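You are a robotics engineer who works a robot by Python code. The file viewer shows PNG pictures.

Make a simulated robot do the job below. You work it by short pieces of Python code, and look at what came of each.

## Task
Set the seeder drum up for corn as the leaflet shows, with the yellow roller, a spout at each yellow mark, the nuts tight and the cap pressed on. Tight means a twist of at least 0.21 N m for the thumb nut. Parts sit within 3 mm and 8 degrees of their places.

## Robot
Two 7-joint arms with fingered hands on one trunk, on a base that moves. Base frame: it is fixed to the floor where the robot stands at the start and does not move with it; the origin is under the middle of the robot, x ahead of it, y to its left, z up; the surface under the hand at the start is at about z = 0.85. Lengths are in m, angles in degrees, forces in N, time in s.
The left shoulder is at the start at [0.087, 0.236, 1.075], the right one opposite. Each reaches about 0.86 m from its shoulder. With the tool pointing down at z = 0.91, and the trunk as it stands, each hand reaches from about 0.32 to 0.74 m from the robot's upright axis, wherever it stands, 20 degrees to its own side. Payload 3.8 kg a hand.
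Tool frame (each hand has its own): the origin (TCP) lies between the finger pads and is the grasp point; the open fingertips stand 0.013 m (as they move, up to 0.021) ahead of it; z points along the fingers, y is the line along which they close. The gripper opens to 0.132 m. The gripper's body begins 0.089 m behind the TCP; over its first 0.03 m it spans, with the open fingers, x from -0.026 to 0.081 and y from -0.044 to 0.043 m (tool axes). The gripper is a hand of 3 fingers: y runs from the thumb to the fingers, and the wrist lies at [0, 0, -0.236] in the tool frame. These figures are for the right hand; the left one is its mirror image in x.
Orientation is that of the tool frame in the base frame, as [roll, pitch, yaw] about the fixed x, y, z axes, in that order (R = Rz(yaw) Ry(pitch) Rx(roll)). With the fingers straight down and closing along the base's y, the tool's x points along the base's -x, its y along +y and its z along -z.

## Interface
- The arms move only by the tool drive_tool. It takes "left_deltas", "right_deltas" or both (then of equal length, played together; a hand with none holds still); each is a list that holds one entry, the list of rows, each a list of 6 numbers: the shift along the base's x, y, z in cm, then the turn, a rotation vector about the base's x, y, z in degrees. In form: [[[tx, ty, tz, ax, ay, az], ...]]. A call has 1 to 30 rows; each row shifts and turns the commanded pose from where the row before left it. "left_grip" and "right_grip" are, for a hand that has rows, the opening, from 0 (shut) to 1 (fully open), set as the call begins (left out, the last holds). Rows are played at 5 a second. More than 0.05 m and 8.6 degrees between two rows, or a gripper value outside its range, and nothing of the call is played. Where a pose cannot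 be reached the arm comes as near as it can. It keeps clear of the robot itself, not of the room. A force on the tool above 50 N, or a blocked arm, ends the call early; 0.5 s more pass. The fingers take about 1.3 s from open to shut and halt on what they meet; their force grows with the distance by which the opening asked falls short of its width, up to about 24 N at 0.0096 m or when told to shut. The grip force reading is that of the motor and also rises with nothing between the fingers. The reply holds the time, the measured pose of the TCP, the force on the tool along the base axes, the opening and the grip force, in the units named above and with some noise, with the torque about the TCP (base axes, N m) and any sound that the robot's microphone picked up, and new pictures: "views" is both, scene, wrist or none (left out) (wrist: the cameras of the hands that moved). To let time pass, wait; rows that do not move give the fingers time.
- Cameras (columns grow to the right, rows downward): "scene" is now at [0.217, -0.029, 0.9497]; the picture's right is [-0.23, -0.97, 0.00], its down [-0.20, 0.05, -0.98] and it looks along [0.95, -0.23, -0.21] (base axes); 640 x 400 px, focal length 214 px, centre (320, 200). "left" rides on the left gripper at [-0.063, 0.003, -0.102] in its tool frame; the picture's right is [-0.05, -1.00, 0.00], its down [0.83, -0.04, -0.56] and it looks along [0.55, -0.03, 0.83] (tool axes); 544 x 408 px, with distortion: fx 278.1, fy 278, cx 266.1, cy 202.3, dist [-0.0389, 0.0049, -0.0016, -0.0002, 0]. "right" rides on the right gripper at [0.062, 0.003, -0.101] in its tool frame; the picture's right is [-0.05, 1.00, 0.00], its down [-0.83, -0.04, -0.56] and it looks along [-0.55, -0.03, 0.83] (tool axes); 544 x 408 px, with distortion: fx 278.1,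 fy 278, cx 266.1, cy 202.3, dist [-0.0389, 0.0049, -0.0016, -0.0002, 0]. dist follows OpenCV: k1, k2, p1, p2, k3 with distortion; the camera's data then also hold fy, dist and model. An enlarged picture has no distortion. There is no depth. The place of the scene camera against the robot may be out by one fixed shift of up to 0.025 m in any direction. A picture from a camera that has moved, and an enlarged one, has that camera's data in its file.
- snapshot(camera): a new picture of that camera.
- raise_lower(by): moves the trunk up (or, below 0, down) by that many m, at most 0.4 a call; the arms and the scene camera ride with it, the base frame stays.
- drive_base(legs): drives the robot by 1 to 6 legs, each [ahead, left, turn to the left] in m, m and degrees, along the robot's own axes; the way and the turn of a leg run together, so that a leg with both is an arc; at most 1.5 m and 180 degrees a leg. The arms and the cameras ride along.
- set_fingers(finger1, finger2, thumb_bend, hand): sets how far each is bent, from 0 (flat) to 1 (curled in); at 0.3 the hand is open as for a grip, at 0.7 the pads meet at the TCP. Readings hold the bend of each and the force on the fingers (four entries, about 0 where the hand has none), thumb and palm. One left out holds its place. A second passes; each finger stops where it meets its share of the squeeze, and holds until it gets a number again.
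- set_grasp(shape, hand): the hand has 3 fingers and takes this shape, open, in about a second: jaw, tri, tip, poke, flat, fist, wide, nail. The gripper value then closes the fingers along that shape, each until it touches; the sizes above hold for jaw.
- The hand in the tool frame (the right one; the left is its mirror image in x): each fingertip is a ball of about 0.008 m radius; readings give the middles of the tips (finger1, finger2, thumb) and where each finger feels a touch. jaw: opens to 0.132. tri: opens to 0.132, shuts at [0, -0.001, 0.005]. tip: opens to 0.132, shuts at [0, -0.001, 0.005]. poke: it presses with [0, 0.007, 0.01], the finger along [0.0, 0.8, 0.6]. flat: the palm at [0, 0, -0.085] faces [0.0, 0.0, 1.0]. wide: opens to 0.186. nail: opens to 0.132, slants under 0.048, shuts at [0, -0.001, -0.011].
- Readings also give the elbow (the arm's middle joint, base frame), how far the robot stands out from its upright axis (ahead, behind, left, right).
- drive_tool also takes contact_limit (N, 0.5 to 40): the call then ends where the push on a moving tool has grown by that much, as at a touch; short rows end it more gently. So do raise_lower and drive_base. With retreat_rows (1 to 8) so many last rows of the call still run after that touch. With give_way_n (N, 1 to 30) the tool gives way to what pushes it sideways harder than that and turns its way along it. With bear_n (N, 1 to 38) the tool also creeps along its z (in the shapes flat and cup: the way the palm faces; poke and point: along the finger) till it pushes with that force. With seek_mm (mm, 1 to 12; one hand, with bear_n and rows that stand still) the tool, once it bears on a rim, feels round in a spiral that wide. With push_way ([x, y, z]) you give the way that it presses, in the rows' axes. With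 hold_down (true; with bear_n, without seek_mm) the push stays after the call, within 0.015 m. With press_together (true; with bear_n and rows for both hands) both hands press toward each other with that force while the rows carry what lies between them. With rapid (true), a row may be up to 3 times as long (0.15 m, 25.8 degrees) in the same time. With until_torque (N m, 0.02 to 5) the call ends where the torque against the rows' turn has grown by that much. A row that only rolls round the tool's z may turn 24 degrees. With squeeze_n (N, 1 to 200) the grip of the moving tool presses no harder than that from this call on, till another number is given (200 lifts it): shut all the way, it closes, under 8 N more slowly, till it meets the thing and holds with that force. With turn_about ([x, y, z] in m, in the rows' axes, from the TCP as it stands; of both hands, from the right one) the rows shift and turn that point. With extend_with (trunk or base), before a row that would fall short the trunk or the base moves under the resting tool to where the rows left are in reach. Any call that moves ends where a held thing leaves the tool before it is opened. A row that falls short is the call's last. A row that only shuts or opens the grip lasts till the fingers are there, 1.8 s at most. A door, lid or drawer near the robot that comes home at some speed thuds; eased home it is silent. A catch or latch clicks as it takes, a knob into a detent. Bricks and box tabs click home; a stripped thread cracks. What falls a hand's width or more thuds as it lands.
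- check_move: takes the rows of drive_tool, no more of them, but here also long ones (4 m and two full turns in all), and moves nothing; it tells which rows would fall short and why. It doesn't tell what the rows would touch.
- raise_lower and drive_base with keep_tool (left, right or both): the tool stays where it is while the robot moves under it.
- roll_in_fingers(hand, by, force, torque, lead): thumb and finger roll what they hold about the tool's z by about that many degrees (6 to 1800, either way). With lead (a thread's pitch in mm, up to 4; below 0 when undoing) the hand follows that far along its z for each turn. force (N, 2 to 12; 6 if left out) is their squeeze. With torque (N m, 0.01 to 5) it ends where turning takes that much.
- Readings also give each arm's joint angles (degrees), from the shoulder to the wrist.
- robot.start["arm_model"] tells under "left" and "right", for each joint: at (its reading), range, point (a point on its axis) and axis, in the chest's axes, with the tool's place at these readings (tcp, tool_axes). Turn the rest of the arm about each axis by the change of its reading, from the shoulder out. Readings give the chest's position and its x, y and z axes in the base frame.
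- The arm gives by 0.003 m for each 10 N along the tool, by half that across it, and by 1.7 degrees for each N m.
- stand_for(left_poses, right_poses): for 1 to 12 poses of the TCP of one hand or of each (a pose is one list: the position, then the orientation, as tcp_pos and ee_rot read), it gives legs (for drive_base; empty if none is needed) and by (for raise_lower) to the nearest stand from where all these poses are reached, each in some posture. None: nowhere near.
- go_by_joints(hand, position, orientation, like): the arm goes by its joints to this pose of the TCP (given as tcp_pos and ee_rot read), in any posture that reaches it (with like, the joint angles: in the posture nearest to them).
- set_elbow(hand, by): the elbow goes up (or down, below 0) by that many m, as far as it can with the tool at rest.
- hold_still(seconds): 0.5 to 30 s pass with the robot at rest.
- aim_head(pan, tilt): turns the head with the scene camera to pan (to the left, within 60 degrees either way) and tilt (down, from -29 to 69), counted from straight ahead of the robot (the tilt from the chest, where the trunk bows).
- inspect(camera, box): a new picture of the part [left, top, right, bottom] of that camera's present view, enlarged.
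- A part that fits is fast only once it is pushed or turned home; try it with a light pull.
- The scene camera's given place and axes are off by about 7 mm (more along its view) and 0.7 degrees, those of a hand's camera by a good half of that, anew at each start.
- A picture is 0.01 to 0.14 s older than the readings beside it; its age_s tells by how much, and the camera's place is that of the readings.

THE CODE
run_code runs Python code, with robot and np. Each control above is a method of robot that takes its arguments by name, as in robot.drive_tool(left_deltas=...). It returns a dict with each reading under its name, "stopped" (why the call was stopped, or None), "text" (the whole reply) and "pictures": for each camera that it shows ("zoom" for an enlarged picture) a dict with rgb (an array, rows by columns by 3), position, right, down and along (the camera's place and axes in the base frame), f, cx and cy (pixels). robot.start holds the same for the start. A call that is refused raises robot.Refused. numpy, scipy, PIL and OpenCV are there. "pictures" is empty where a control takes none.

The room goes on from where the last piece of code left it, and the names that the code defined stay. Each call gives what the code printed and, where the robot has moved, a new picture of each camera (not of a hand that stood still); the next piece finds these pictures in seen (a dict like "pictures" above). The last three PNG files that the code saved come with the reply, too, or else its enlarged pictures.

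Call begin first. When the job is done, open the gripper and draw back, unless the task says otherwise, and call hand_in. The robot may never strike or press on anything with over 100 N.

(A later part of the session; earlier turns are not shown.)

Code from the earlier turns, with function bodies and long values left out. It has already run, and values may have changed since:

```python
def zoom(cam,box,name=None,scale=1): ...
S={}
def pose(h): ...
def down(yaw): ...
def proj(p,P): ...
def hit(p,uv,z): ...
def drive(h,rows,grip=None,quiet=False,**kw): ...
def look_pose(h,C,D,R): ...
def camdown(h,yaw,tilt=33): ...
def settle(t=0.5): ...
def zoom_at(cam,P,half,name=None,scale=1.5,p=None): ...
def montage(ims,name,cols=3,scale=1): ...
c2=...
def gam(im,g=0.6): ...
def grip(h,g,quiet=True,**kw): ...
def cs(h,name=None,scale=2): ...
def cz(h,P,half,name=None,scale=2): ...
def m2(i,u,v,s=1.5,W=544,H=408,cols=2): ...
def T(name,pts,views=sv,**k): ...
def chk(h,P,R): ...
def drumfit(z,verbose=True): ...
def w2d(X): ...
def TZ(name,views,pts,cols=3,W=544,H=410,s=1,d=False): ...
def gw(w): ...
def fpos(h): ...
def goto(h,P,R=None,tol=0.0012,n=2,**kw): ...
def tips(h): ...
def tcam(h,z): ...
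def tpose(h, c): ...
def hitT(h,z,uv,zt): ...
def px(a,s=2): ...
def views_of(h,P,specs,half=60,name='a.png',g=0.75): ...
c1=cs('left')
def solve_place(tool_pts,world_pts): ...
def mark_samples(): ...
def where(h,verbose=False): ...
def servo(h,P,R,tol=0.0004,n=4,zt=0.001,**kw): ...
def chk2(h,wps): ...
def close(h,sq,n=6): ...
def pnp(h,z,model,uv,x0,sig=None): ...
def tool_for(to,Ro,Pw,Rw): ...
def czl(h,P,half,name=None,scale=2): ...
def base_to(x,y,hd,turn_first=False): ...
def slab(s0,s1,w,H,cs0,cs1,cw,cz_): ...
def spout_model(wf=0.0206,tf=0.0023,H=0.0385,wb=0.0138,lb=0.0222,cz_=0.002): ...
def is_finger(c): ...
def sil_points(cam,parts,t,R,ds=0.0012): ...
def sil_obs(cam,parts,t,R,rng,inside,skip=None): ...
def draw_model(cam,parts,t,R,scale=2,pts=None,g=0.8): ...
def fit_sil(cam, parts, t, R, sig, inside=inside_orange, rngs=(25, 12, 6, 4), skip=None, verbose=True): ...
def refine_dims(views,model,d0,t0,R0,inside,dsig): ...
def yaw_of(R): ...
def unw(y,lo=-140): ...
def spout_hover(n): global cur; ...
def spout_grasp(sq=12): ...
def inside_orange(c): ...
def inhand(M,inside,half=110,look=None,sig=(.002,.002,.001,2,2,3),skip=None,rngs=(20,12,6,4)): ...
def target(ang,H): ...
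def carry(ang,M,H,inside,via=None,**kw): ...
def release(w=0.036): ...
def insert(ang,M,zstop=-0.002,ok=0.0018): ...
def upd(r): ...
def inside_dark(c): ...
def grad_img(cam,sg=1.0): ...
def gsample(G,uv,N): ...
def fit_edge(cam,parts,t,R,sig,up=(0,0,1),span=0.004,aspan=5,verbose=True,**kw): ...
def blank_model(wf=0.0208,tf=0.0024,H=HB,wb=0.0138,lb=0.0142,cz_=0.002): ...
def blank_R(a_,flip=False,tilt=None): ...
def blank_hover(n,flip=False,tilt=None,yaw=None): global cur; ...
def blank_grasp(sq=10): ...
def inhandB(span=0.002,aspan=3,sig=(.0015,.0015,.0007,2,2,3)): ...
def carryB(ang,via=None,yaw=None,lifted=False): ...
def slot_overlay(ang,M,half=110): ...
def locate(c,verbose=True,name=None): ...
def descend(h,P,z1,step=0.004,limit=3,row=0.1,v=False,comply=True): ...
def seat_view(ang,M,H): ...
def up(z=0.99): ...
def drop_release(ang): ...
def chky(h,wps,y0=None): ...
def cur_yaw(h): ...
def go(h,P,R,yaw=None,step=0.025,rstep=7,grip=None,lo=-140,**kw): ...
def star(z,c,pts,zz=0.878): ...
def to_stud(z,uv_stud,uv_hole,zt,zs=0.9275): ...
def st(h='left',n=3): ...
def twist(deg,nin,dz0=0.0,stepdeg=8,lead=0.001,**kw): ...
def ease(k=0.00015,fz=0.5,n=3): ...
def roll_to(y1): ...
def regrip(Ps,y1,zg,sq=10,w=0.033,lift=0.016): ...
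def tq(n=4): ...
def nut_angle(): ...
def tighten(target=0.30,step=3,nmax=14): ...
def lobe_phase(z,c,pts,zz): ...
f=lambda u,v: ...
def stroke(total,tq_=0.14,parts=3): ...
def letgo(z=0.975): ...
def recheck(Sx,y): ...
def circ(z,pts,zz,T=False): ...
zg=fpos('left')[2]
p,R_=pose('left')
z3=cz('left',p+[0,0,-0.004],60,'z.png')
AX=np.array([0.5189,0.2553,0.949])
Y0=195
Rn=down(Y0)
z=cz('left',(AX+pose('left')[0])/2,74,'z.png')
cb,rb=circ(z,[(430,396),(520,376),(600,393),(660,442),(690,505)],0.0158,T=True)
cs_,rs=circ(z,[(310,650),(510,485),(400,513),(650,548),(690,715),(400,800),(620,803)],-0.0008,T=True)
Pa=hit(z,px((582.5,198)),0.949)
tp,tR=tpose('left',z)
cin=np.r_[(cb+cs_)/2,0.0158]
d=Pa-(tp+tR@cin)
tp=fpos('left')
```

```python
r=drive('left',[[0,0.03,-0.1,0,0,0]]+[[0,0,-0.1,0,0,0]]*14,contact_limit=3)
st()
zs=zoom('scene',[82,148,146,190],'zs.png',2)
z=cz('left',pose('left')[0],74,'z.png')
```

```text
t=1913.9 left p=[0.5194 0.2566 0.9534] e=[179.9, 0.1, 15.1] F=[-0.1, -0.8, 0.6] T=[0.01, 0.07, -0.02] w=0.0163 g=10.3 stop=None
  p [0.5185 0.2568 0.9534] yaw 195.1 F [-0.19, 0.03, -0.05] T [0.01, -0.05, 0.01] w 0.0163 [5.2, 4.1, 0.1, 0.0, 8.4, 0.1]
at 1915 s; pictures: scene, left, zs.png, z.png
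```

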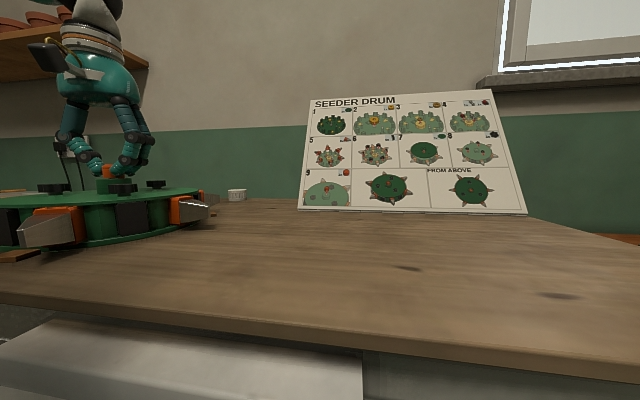

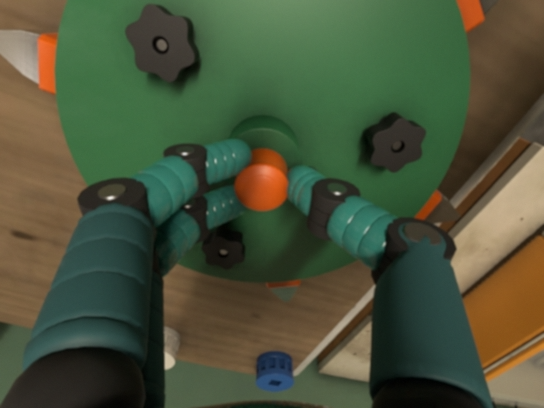

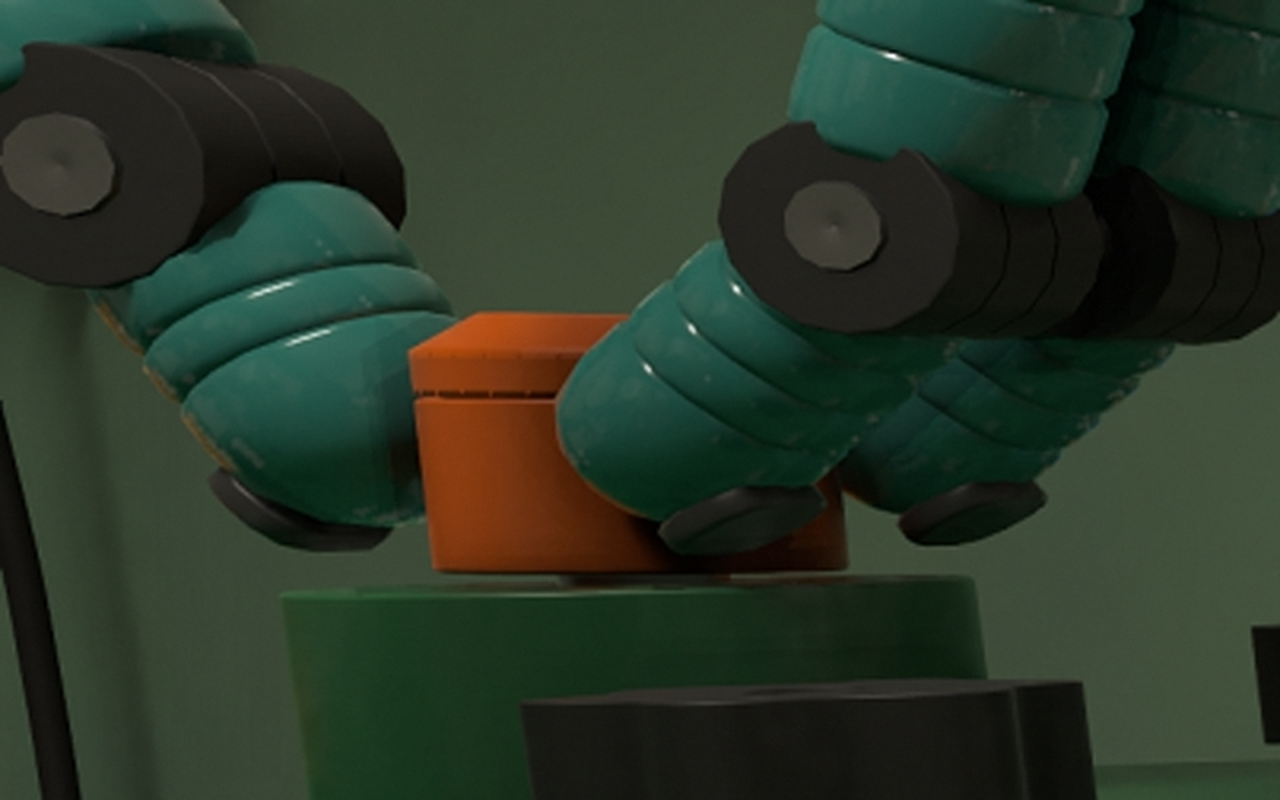

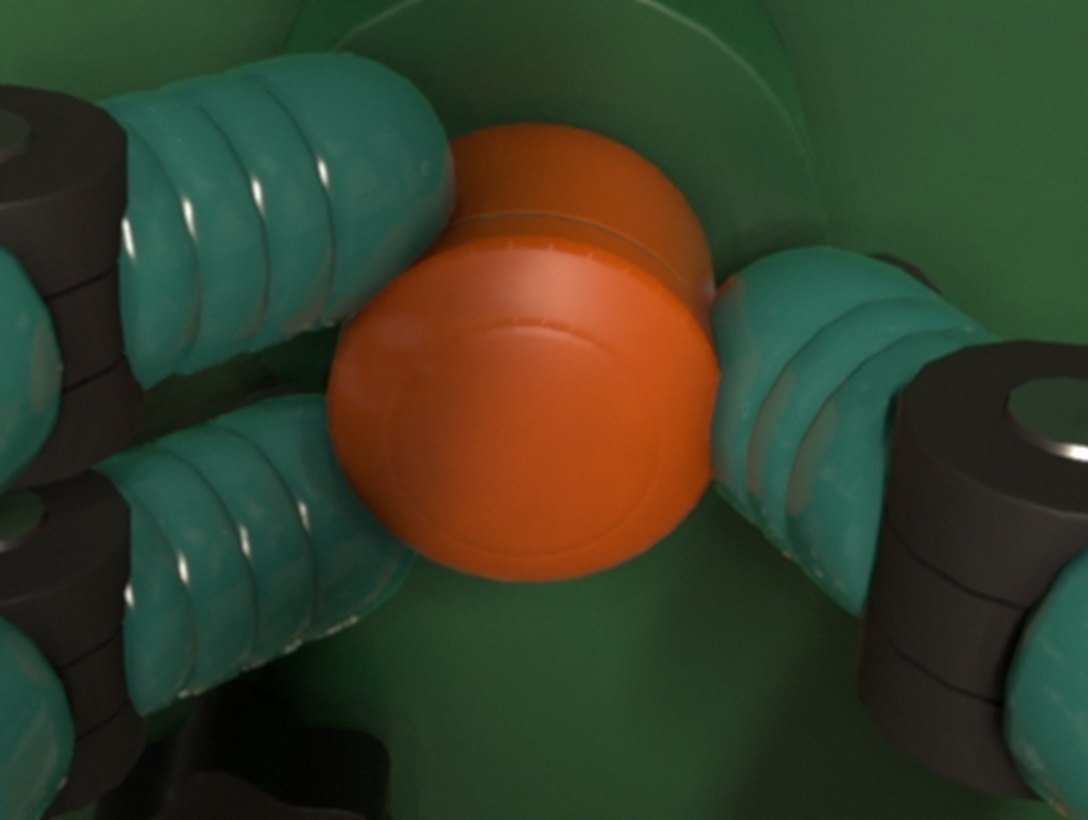

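```python
for i in range(6):
    r=drive('left',[[0,0,-0.06,0,0,0]]+[[0]*6]*3,quiet=True); print(r['left_tcp_pos'],r['left_mean force'],r['left_width'],r['left_finger forces'],[ (k,v) for k,v in r.items() if 'sound' in k])
    if r['left_mean force'][2]>4.5: break
print(r['text'][:600])
zs=zoom('scene',[82,148,146,190],'zs.png',2)
```

```text
[0.5193, 0.2566, 0.9529] [-0.4, 0.26, 0.95] 0.0163 [5.0, 4.3, 0.0, 0.0, 8.7, 0.0] []
[0.5193, 0.2566, 0.9529] [0.18, 0.24, 1.75] 0.0163 [5.0, 4.4, 0.0, 0.0, 8.7, 0.0] []
[0.5199, 0.2566, 0.9524] [-1.48, 0.16, 2.51] 0.0163 [5.5, 3.9, 0.1, 0.0, 9.1, 0.1] []
[0.5198, 0.2565, 0.9521] [-0.83, 0.26, 4.19] 0.0164 [5.4, 4.5, 0.0, 0.0, 9.3, 0.1] []
[0.5198, 0.2565, 0.9521] [-0.2, 0.24, 4.53] 0.0164 [5.4, 4.4, 0.0, 0.0, 9.3, 0.0] []
time_s: 1919.1
left_tcp_pos: [0.5198, 0.2565, 0.9521]
left_ee_rot: [179.9, 0.0, 15.1]
left_contact_force: [-0.9, 0.5, 3.7]
left_mean force: [-0.2, 0.24, 4.53]
left_wrist_torque: [0.02, 0.01, 0.0]
left_width: 0.0164
left_grip_force: 10.3
left_shape: jaw
left_bend: [0.66, 0.65, 0.65]
left_finger forces: [5.4, 4.4, 0.0, 0.0, 9.3, 0.0]
left_fingertips: [[-0.0119, 0.0137, 0.0048], [0.0122, 0.0161, 0.0047], [-0.0006, -0.0159, 0.0044]]
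left_touch: [[-0.0075, 0.0098, 0.0044], [0.0076, 0.0106, 0.0054], [0.0007, -0.0098, 0.0046]]
left_joint angles: [107.2, 132.5, -76.8, 120.7, -69.0, 88.8, 142.8]
left_e
at 1919 s; pictures: scene, zs.png
```

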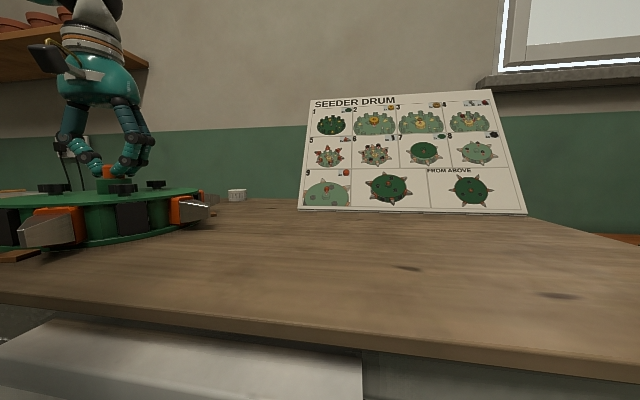

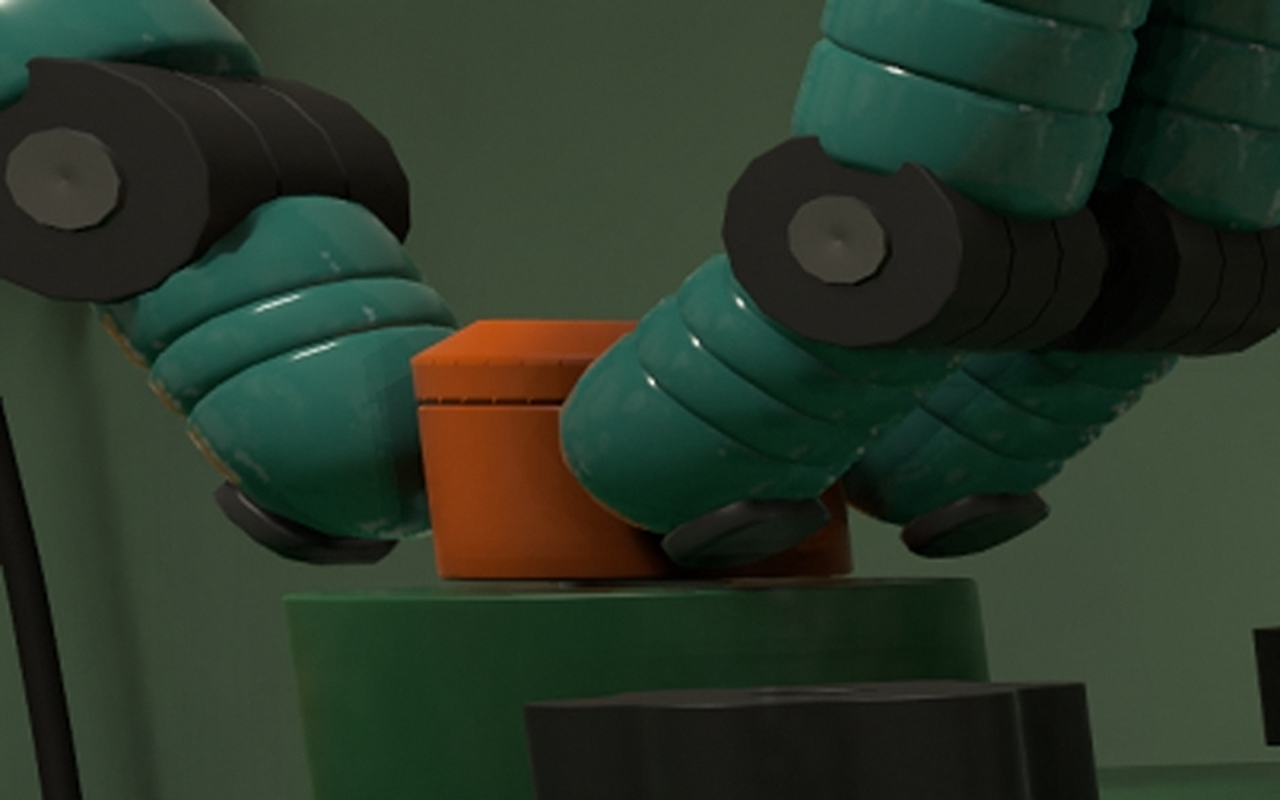

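```python
drive('left',[[0,0,0.12,0,0,0]],quiet=True)
grip('left',gw(0.032)); drive('left',[[0]*6],quiet=True)
r=drive('left',[[0,0,0.4,0,0,0]]*7,quiet=True,contact_limit=4)
zs0=zoom('scene',[82,148,146,190],'zs0.png',2)
z=cz('left',np.array([0.519,0.256,0.955]),60,'z.png')
drive('left',[[0]*6]*3,grip=0,squeeze_n=200); print(S['left_fingertips'])
```

```text
heard snap
t=1925.1 left p=[0.5191 0.258  0.9787] e=[179.9, 0.1, 15.1] F=[0.8, -0.2, 0.0] T=[0.01, -0.01, 0.04] w=0.0001 g=24.3 stop=None
[[-0.0122, 0.0001, 0.0037], [0.0113, 0.001, 0.0029], [0.0, -0.0032, 0.0015]]
at 1925 s; pictures: scene, left, zs0.png, z.png
```

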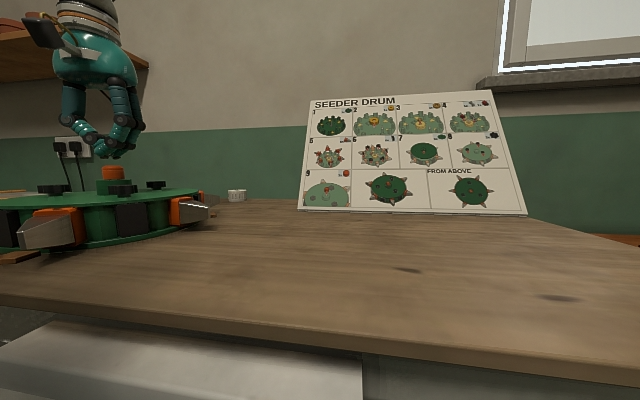

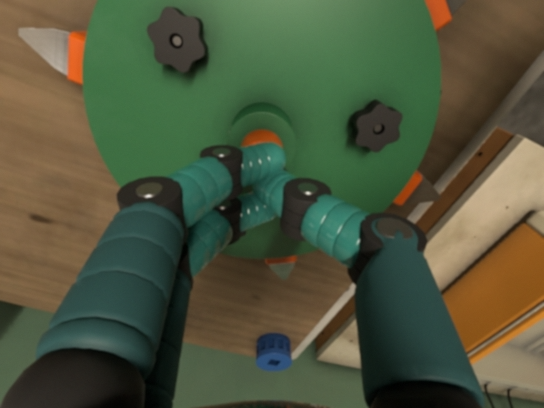

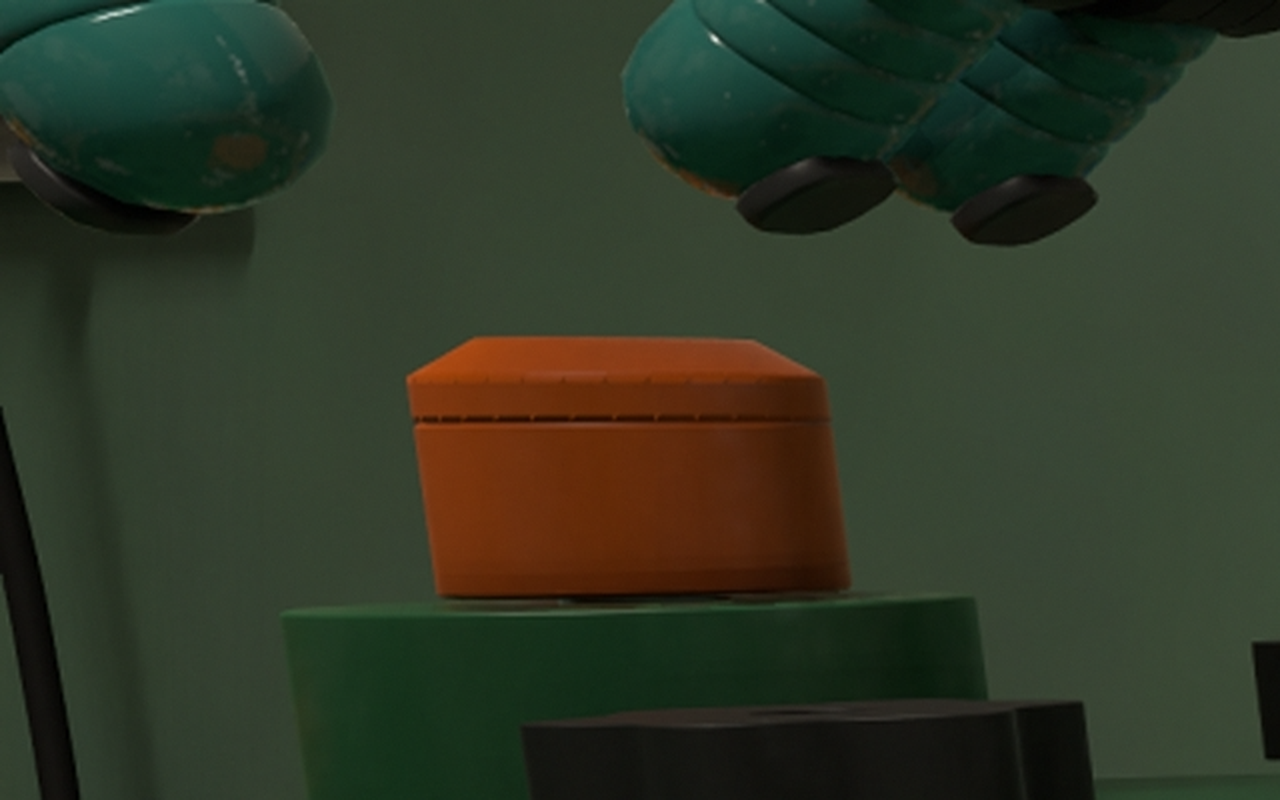

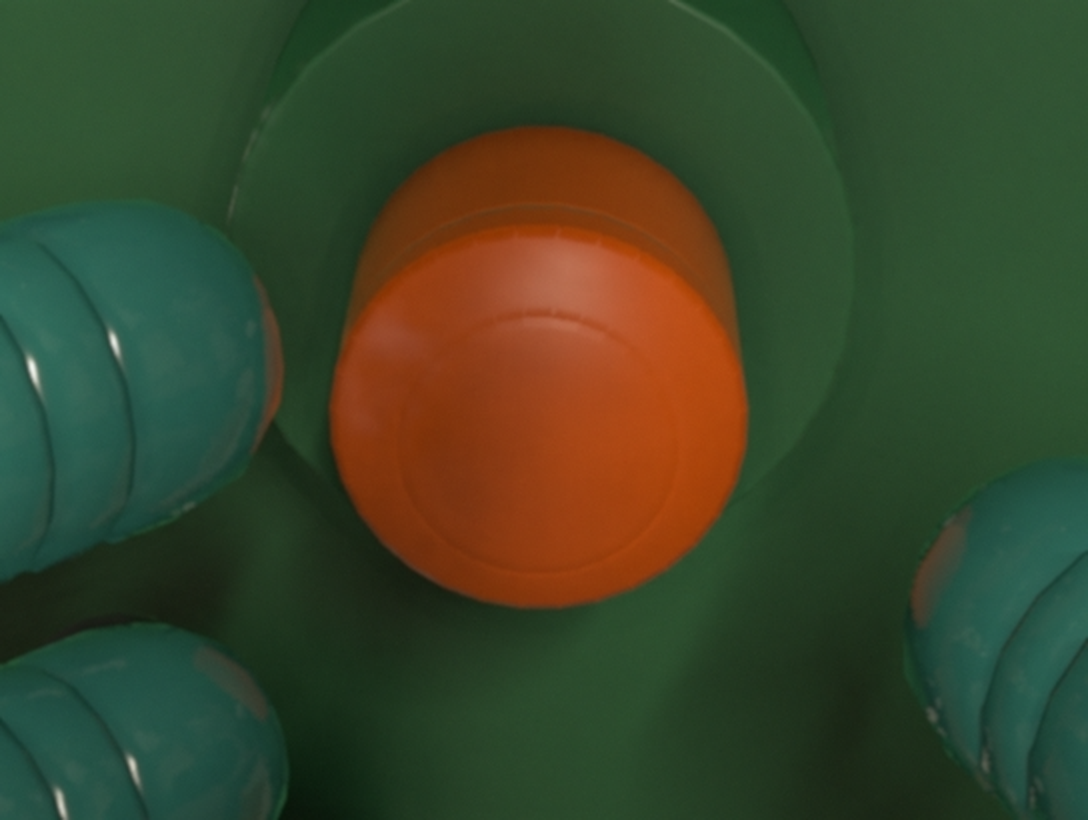

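```python
Cc,rr=circ(z,[(330,412),(748,412),(540,225),(540,608)],0.9530); print(Cc,rr)
R_=down(195); o=R_@np.array([-0.0003,0.0003,0])
goto('left',[Cc[0]-o[0],Cc[1]-o[1],0.971],R_,tol=0.0008,contact_limit=3)
r=drive('left',[[0,0,-0.1,0,0,0]]*10,contact_limit=3)
for i in range(14):
    r=drive('left',[[0,0,-0.07,0,0,0]]+[[0]*6]*3,quiet=True); print(r['left_tcp_pos'],r['left_mean force'],r['left_finger forces'],np.array(r['left_fingertips']).ravel())
    if r['left_mean force'][2]>14: break
zs=zoom('scene',[82,148,146,190],'zs.png',2)
```

```text
[0.5207 0.256 ] 0.012140080386808182
t=1928.0 left p=[0.5222 0.2558 0.9732] e=[-179.7, -0.1, 14.7] F=[1.4, 0.0, -0.1] T=[0.0, 0.03, 0.0] w=0.0001 g=24.0 stop=None
t=1929.6 left p=[0.5212 0.2547 0.9696] e=[-179.7, -0.1, 14.9] F=[-0.7, -0.7, 1.2] T=[0.01, 0.01, 0.02] w=0.0001 g=23.9 stop=stopped in row 5 (left hand): the force on the tool changed by as much as was asked; the commanded pose now lies on the row's line, as far along as the tool got
[0.5212, 0.2552, 0.9695] [0.05, -1.2, 2.75] [0.0, 0.0, 0.1, 0.1, 0.0, 0.0] [-0.0119  0.0002  0.0027  0.0121 -0.0008  0.0027  0.0001 -0.0017  0.0015]
[0.5212, 0.256, 0.968] [0.28, -1.07, 2.57] [0.1, 0.0, 0.0, 0.1, 0.0, 0.0] [-0.0119  0.0002  0.0027  0.0121 -0.0008  0.0027  0.0001 -0.0017  0.0015]
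[0.5213, 0.2558, 0.9679] [0.4, -0.52, 4.43] [0.1, 0.0, 0.0, 0.0, 0.1, 0.1] [-0.0119  0.0002  0.0027  0.0121 -0.0008  0.0027  0.0001 -0.0017  0.0015]
[0.5213, 0.2558, 0.9679] [0.05, -0.72, 4.88] [0.0, 0.0, 0.0, 0.1, 0.1, 0.0] [-0.0119  0.0002  0.0027  0.0121 -0.0008  0.0027  0.0001 -0.0017  0.0015]
[0.521, 0.256, 0.9679] [1.7, -0.83, 5.06] [0.0, 0.0, 0.0, 0.0, 0.0, 0.1] [-0.0119  0.0002  0.0027  0.0121 -0.0008  0.0027  0.0001 -0.0017  0.0015]
[0.5211, 0.256, 0.9679] [0.61, -1.93, 7.17] [0.0, 0.0, 0.0, 0.0, 0.0, 0.0] [-0.0119  0.0002  0.0027  0.0121 -0.0008  0.0027  0.0001 -0.0017  0.0015]
[0.5211, 0.2559, 0.9678] [0.43, -1.69, 9.12] [0.0, 0.1, 0.0, 0.0, 0.0, 0.1] [-0.0119  0.0002  0.0027  0.0121 -0.0008  0.0027  0.0001 -0.0017  0.0015]
[0.5211, 0.2559, 0.9677] [0.15, -1.47, 11.97] [0.0, 0.1, 0.0, 0.0, 0.1, 0.1] [-0.0119  0.0002  0.0027  0.0121 -0.0008  0.0027  0.0001 -0.0017  0.0015]
[0.5211, 0.2558, 0.9676] [0.46, -1.23, 13.97] [0.1, 0.0, 0.0, 0.0, 0.0, 0.0] [-0.0119  0.0002  0.0027  0.0121 -0.0008  0.0027  0.0001 -0.0017  0.0015]
[0.5212, 0.2558, 0.9676] [-2.39, -1.77, 14.2] [0.0, 0.1, 0.0, 0.1, 0.0, 0.0] [-0.0119  0.0002  0.0027  0.0121 -0.0008  0.0027  0.0001 -0.0017  0.0015]
at 1939 s; pictures: scene, left, zs.png
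```

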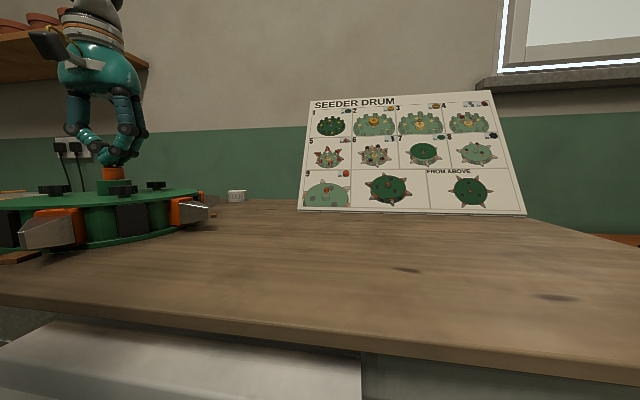

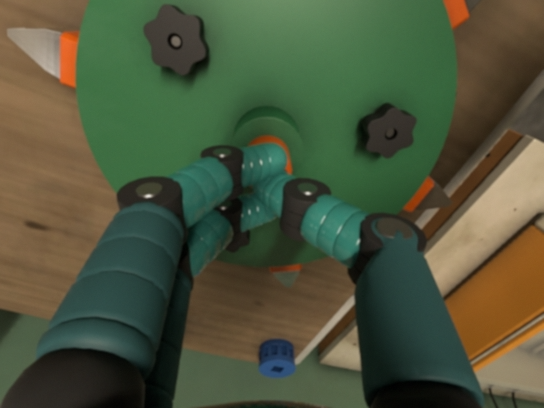

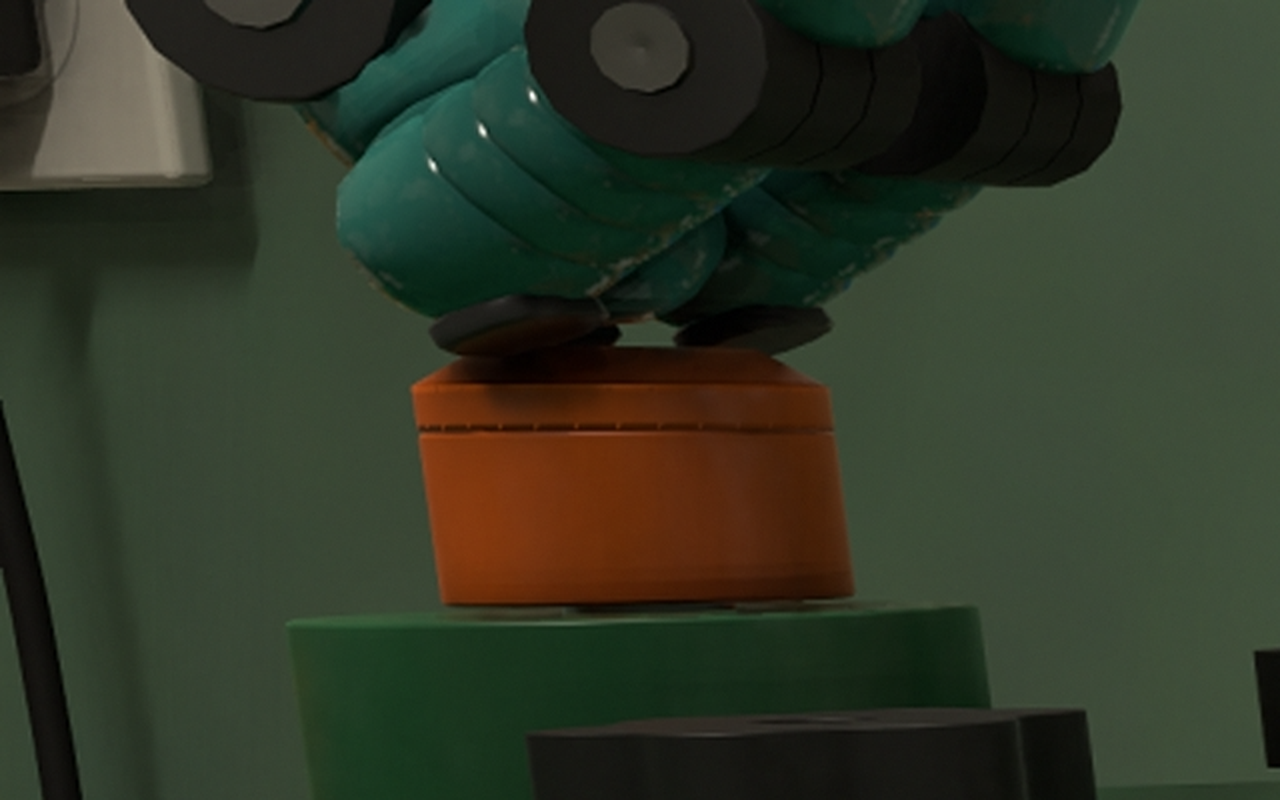

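```python
drive('left',[[0,0,0.4,0,0,0]]*5,quiet=True)
grip('left',gw(0.032)); drive('left',[[0]*6]*2,quiet=True)
o=R_@np.array([0.0005,0.0019,0])
goto('left',[0.5197-o[0],0.2562-o[1],0.970],R_,tol=0.001)
r=goto('left',[0.5197-o[0],0.2562-o[1],0.9525],R_,tol=0.0008,step=0.004,contact_limit=3)
r=close('left',1.5,n=8)
ims=[zoom('scene',[82,148,146,190])]
for i in range(6):
    r=drive('left',[[0,0,0.06,0,0,0]]+[[0]*6]*4,quiet=True); print(r['left_tcp_pos'],r['left_mean force'],r['left_width'],r['left_finger forces'],r['stopped'])
    if r['left_mean force'][2]<-1.6: break
ims.append(zoom('scene',[82,148,146,190]))
montage(ims,'m.png',2,1.3)
```

```text
t=1944.3 left p=[0.5185 0.2574 0.9699] e=[179.7, -0.3, 14.8] F=[0.6, 0.5, -0.1] T=[0.01, -0.02, 0.03] w=0.0315 g=0.1 stop=None
t=1947.1 left p=[0.5194 0.2566 0.9524] e=[180.0, 0.1, 15.3] F=[-0.2, -0.4, -0.8] T=[-0.02, -0.02, 0.01] w=0.0315 g=0.0 stop=None
closed w 0.0172 g 1.6 [0.8, 1.0, 0.0, 0.1, 1.6, 0.1] [-0.0114  0.0171  0.0052  0.0129  0.0169  0.0051 -0.0003 -0.017   0.0039] F [-0.4, 0.1, -0.5]
[0.519, 0.258, 0.9548] [-0.22, -0.03, -1.77] 0.0172 [1.0, 0.8, 0.0, 0.0, 1.5, 0.1] None
at 1951 s; pictures: scene, left, m.png
```

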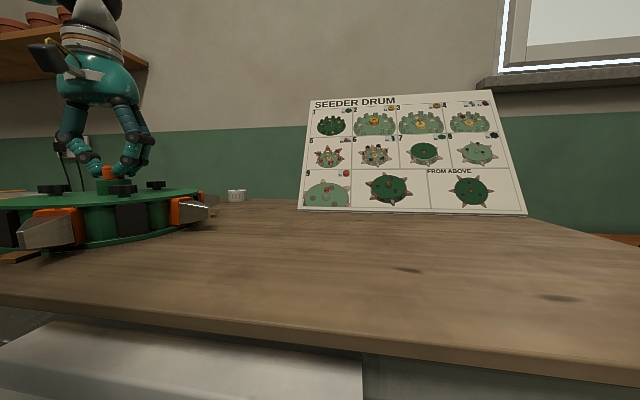

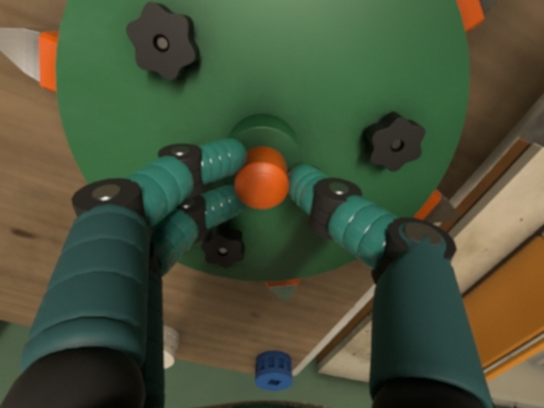

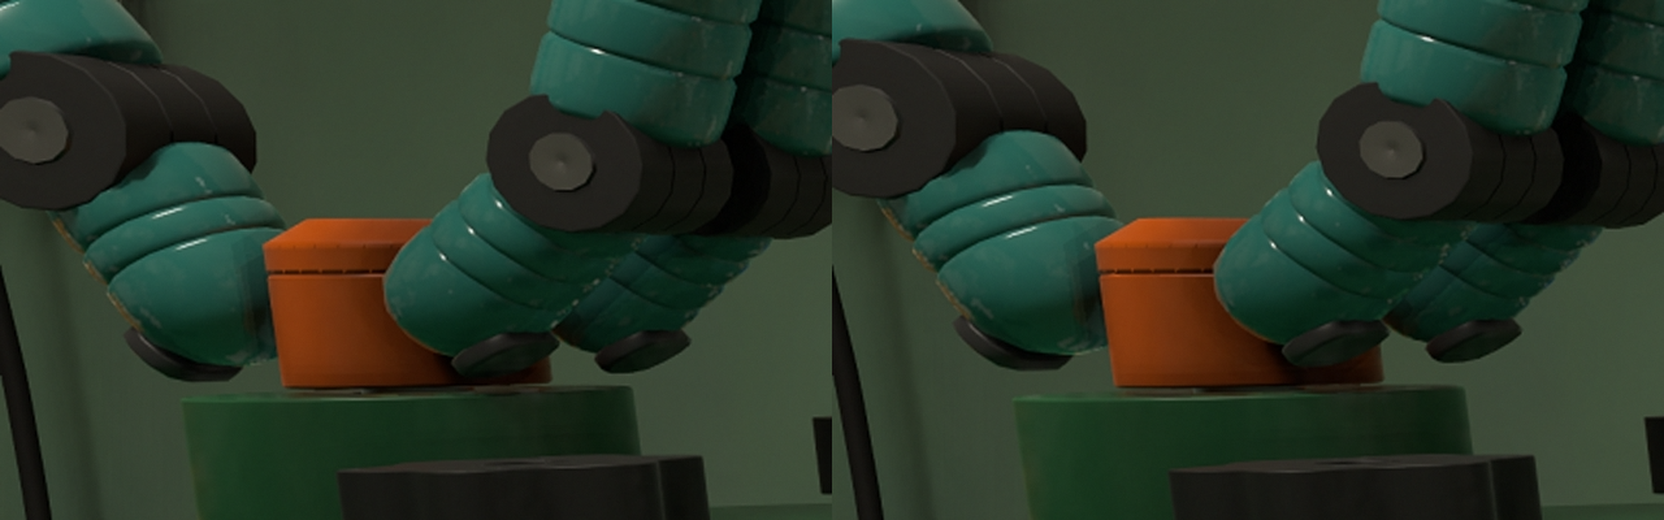

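```python
drive('left',[[0]*6]*2,grip=gw(0.036),squeeze_n=200,quiet=True)
r=drive('left',[[0,0,0.4,0,0,0]]*6,quiet=True,contact_limit=4); up(1.03)
grip('left',1.0)
R=camdown('left',180,30); P=look_pose('left',[0.519,0.255,0.90],0.30,R); print(P)
go('left',P,R,yaw=180); settle(0.6)
c=cs('left','top.png')
zs=zoom('scene',[0,140,230,284],'zs.png',2)
```

```text
[0.5041 0.249  1.0795]
at 1959 s; pictures: scene, left, top.png, zs.png
```

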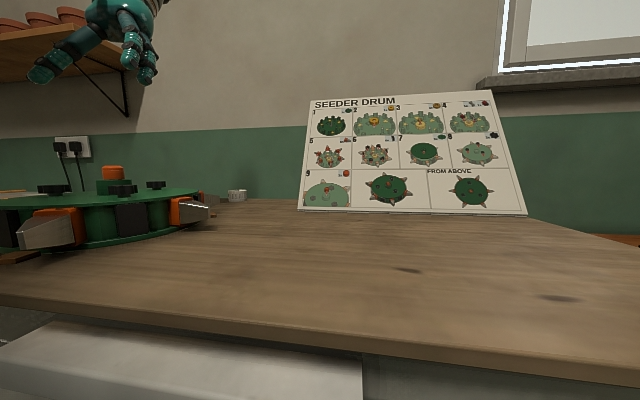

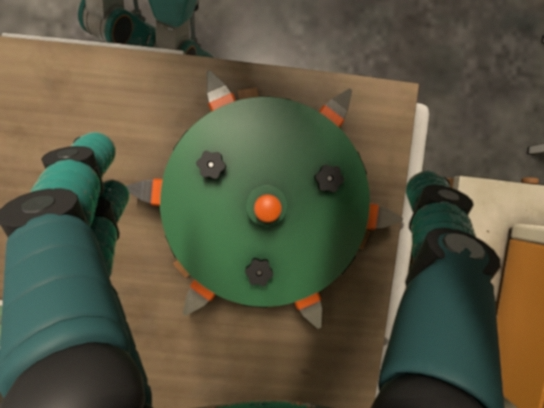

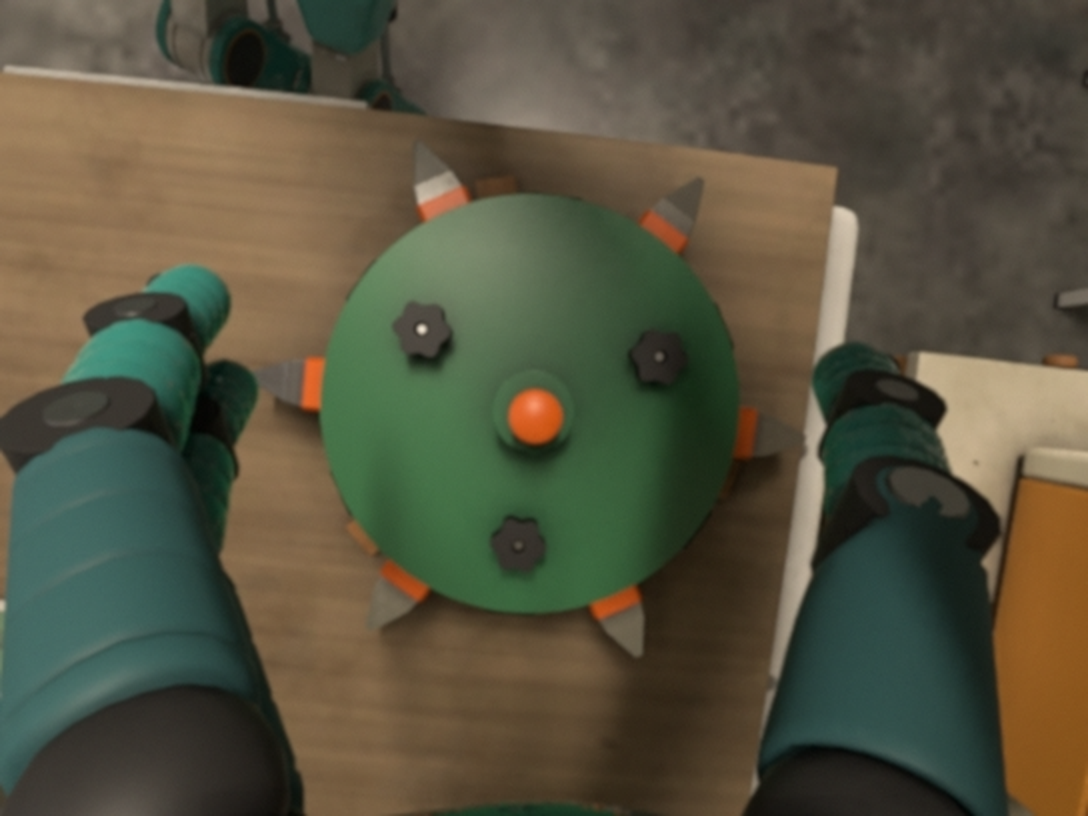

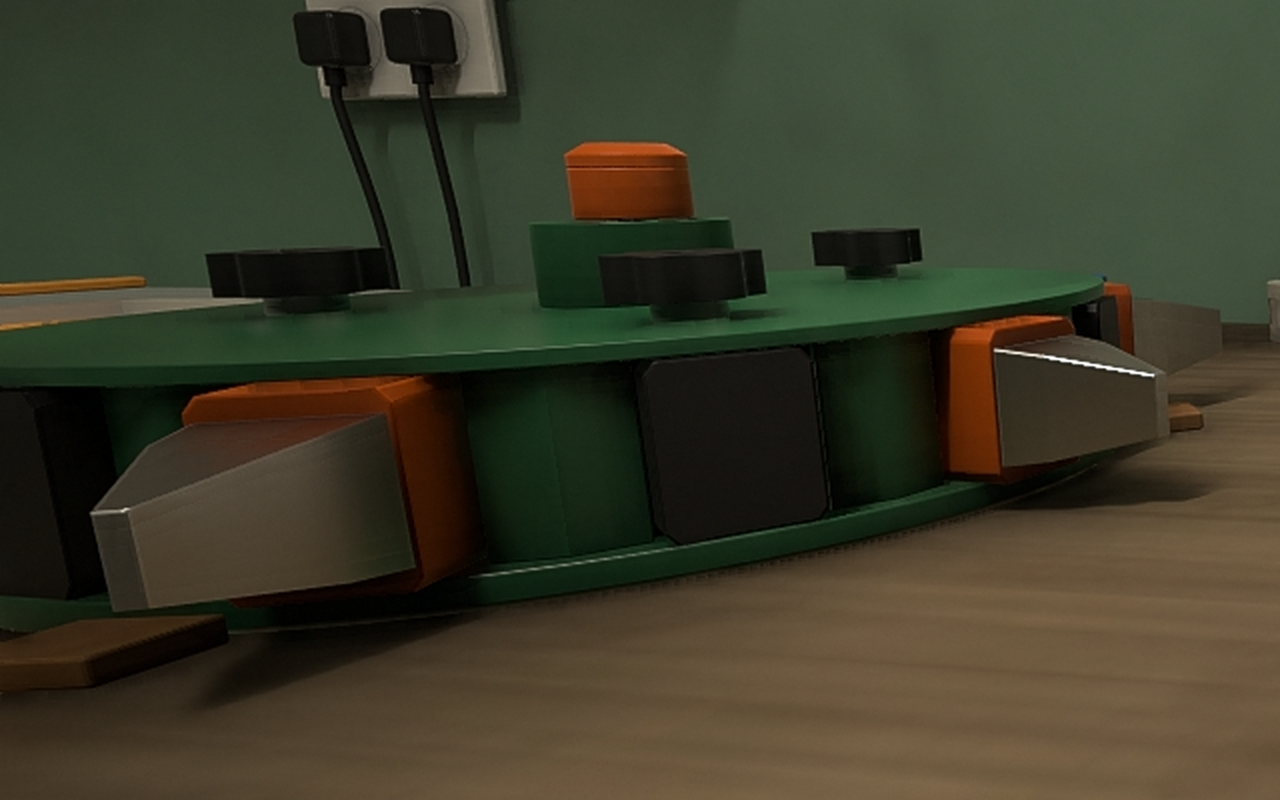

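```python
go('left',[0.52,0.25,1.08],down(180),yaw=180); settle(0.4)
c1=cs('left')
print(hit(c1,proj(c1,[0.829,0.371,0.885])[0],0.885),proj(c1,np.array([[0.829,0.371,0.885],[0.820,0.216,0.885]])))
roll_to(30)
go('left',[0.66,0.33,1.02],down(30),yaw=30); settle(0.5)
c2=cs('left')
z2=cz('left',np.array([0.56,0.28,0.895]),150,'far.png')
montage([c1,c2],'m.png',2,1.5)
```

```text
Traceback (most recent call last):
  File "code177", line 1, in <module>
    go('left',[0.52,0.25,1.08],down(180),yaw=180); settle(0.4)
                                                   ~~~~~~^^^^^
  File "code8", line 9, in settle
    def settle(t=0.5): return upd(robot.hold_still(seconds=t))
                                  ~~~~~~~~~~~~~~~~^^^^^^^^^^^
Refused: 0.4 is not a number from 0.5 to 30
at 1961 s; pictures: scene, left
```

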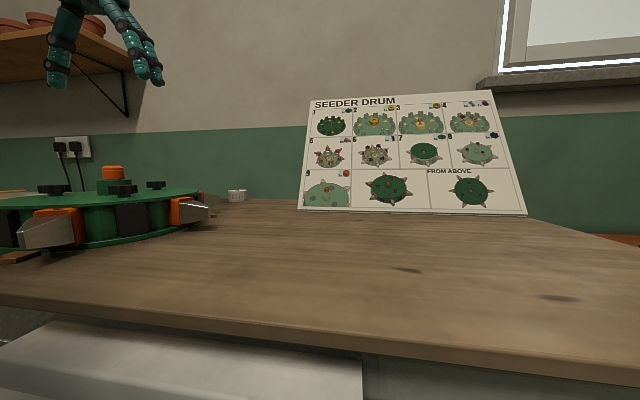

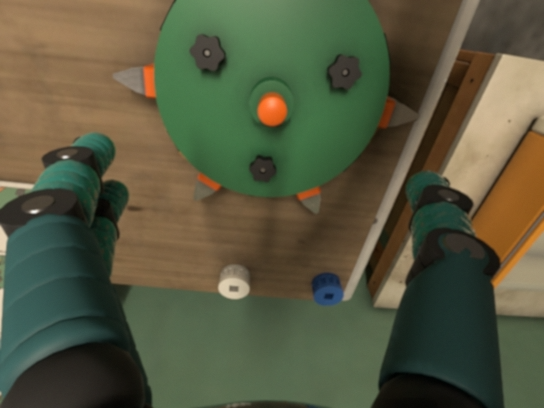

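```python
c1=cs('left'); print(proj(c1,np.array([[0.829,0.371,0.885],[0.820,0.216,0.885]])))
grip('left',0.8)
roll_to(10)
go('left',[0.66,0.28,1.0],down(10),yaw=10); settle(0.5)
c2=cs('left','far.png')
go('left',[0.55,0.25,1.06],down(10),yaw=10)
grip('left',1.0)
go('left',[0.40,0.10,1.12],down(10),yaw=10); settle(0.6)
print(pose('left')[0],S['left_width'],S['right_width'],S['left_contact_force'])
```

```text
[[327.6219 290.6905]
 [234.6294 283.2011]]
[0.4041 0.1018 1.1196] 0.1312 0.1318 [0.0, 0.1, -0.1]
at 1972 s; pictures: scene, left, far.png
```

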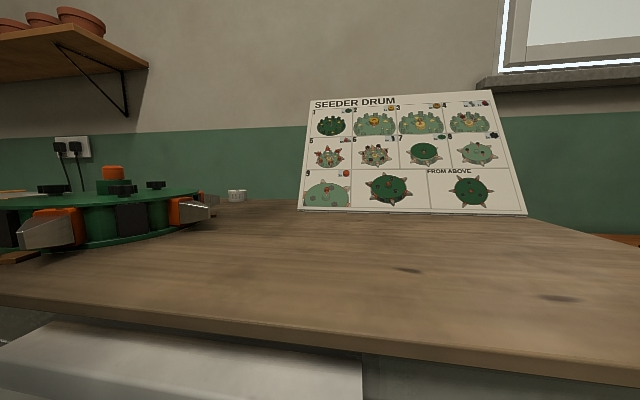

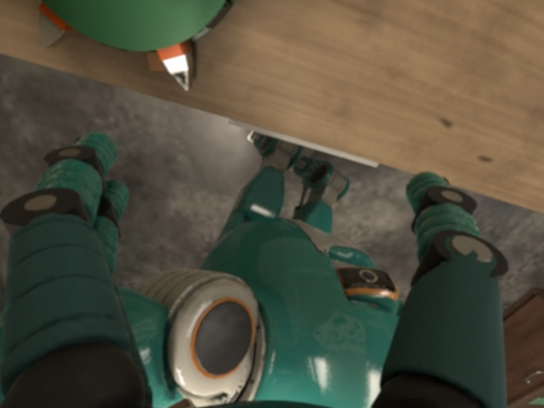

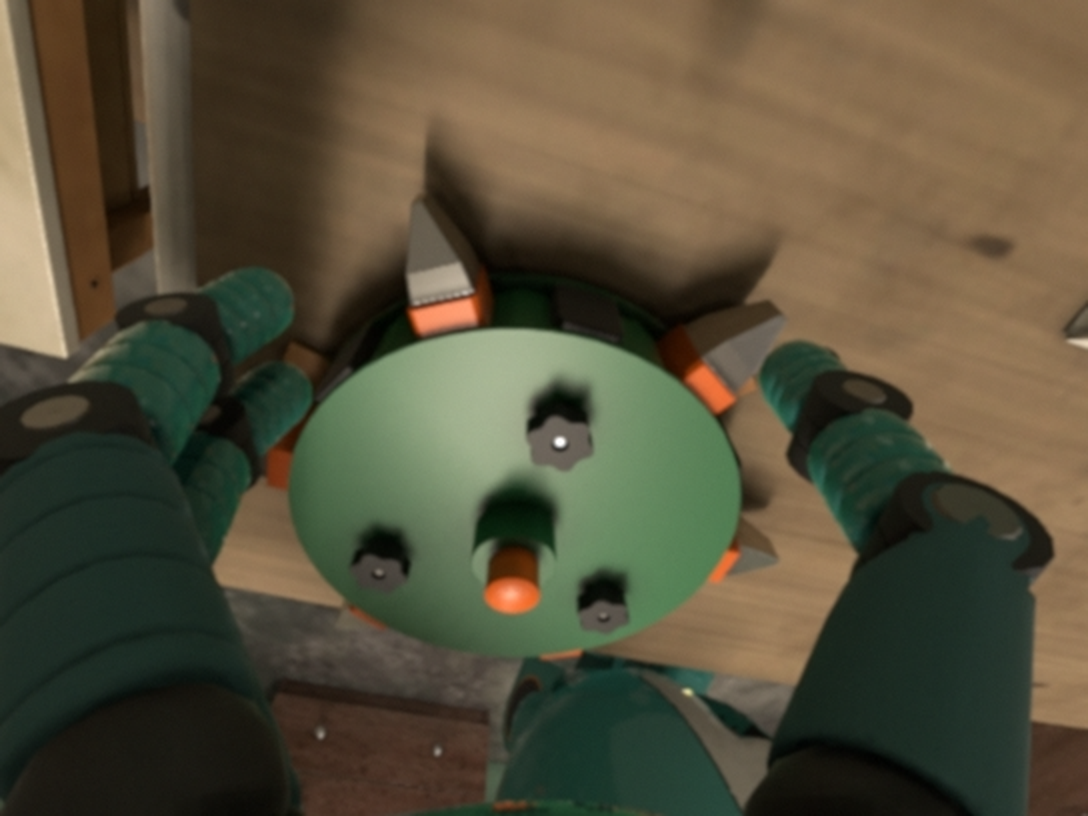

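Request:
hand_in()

```text
Handed in.
```

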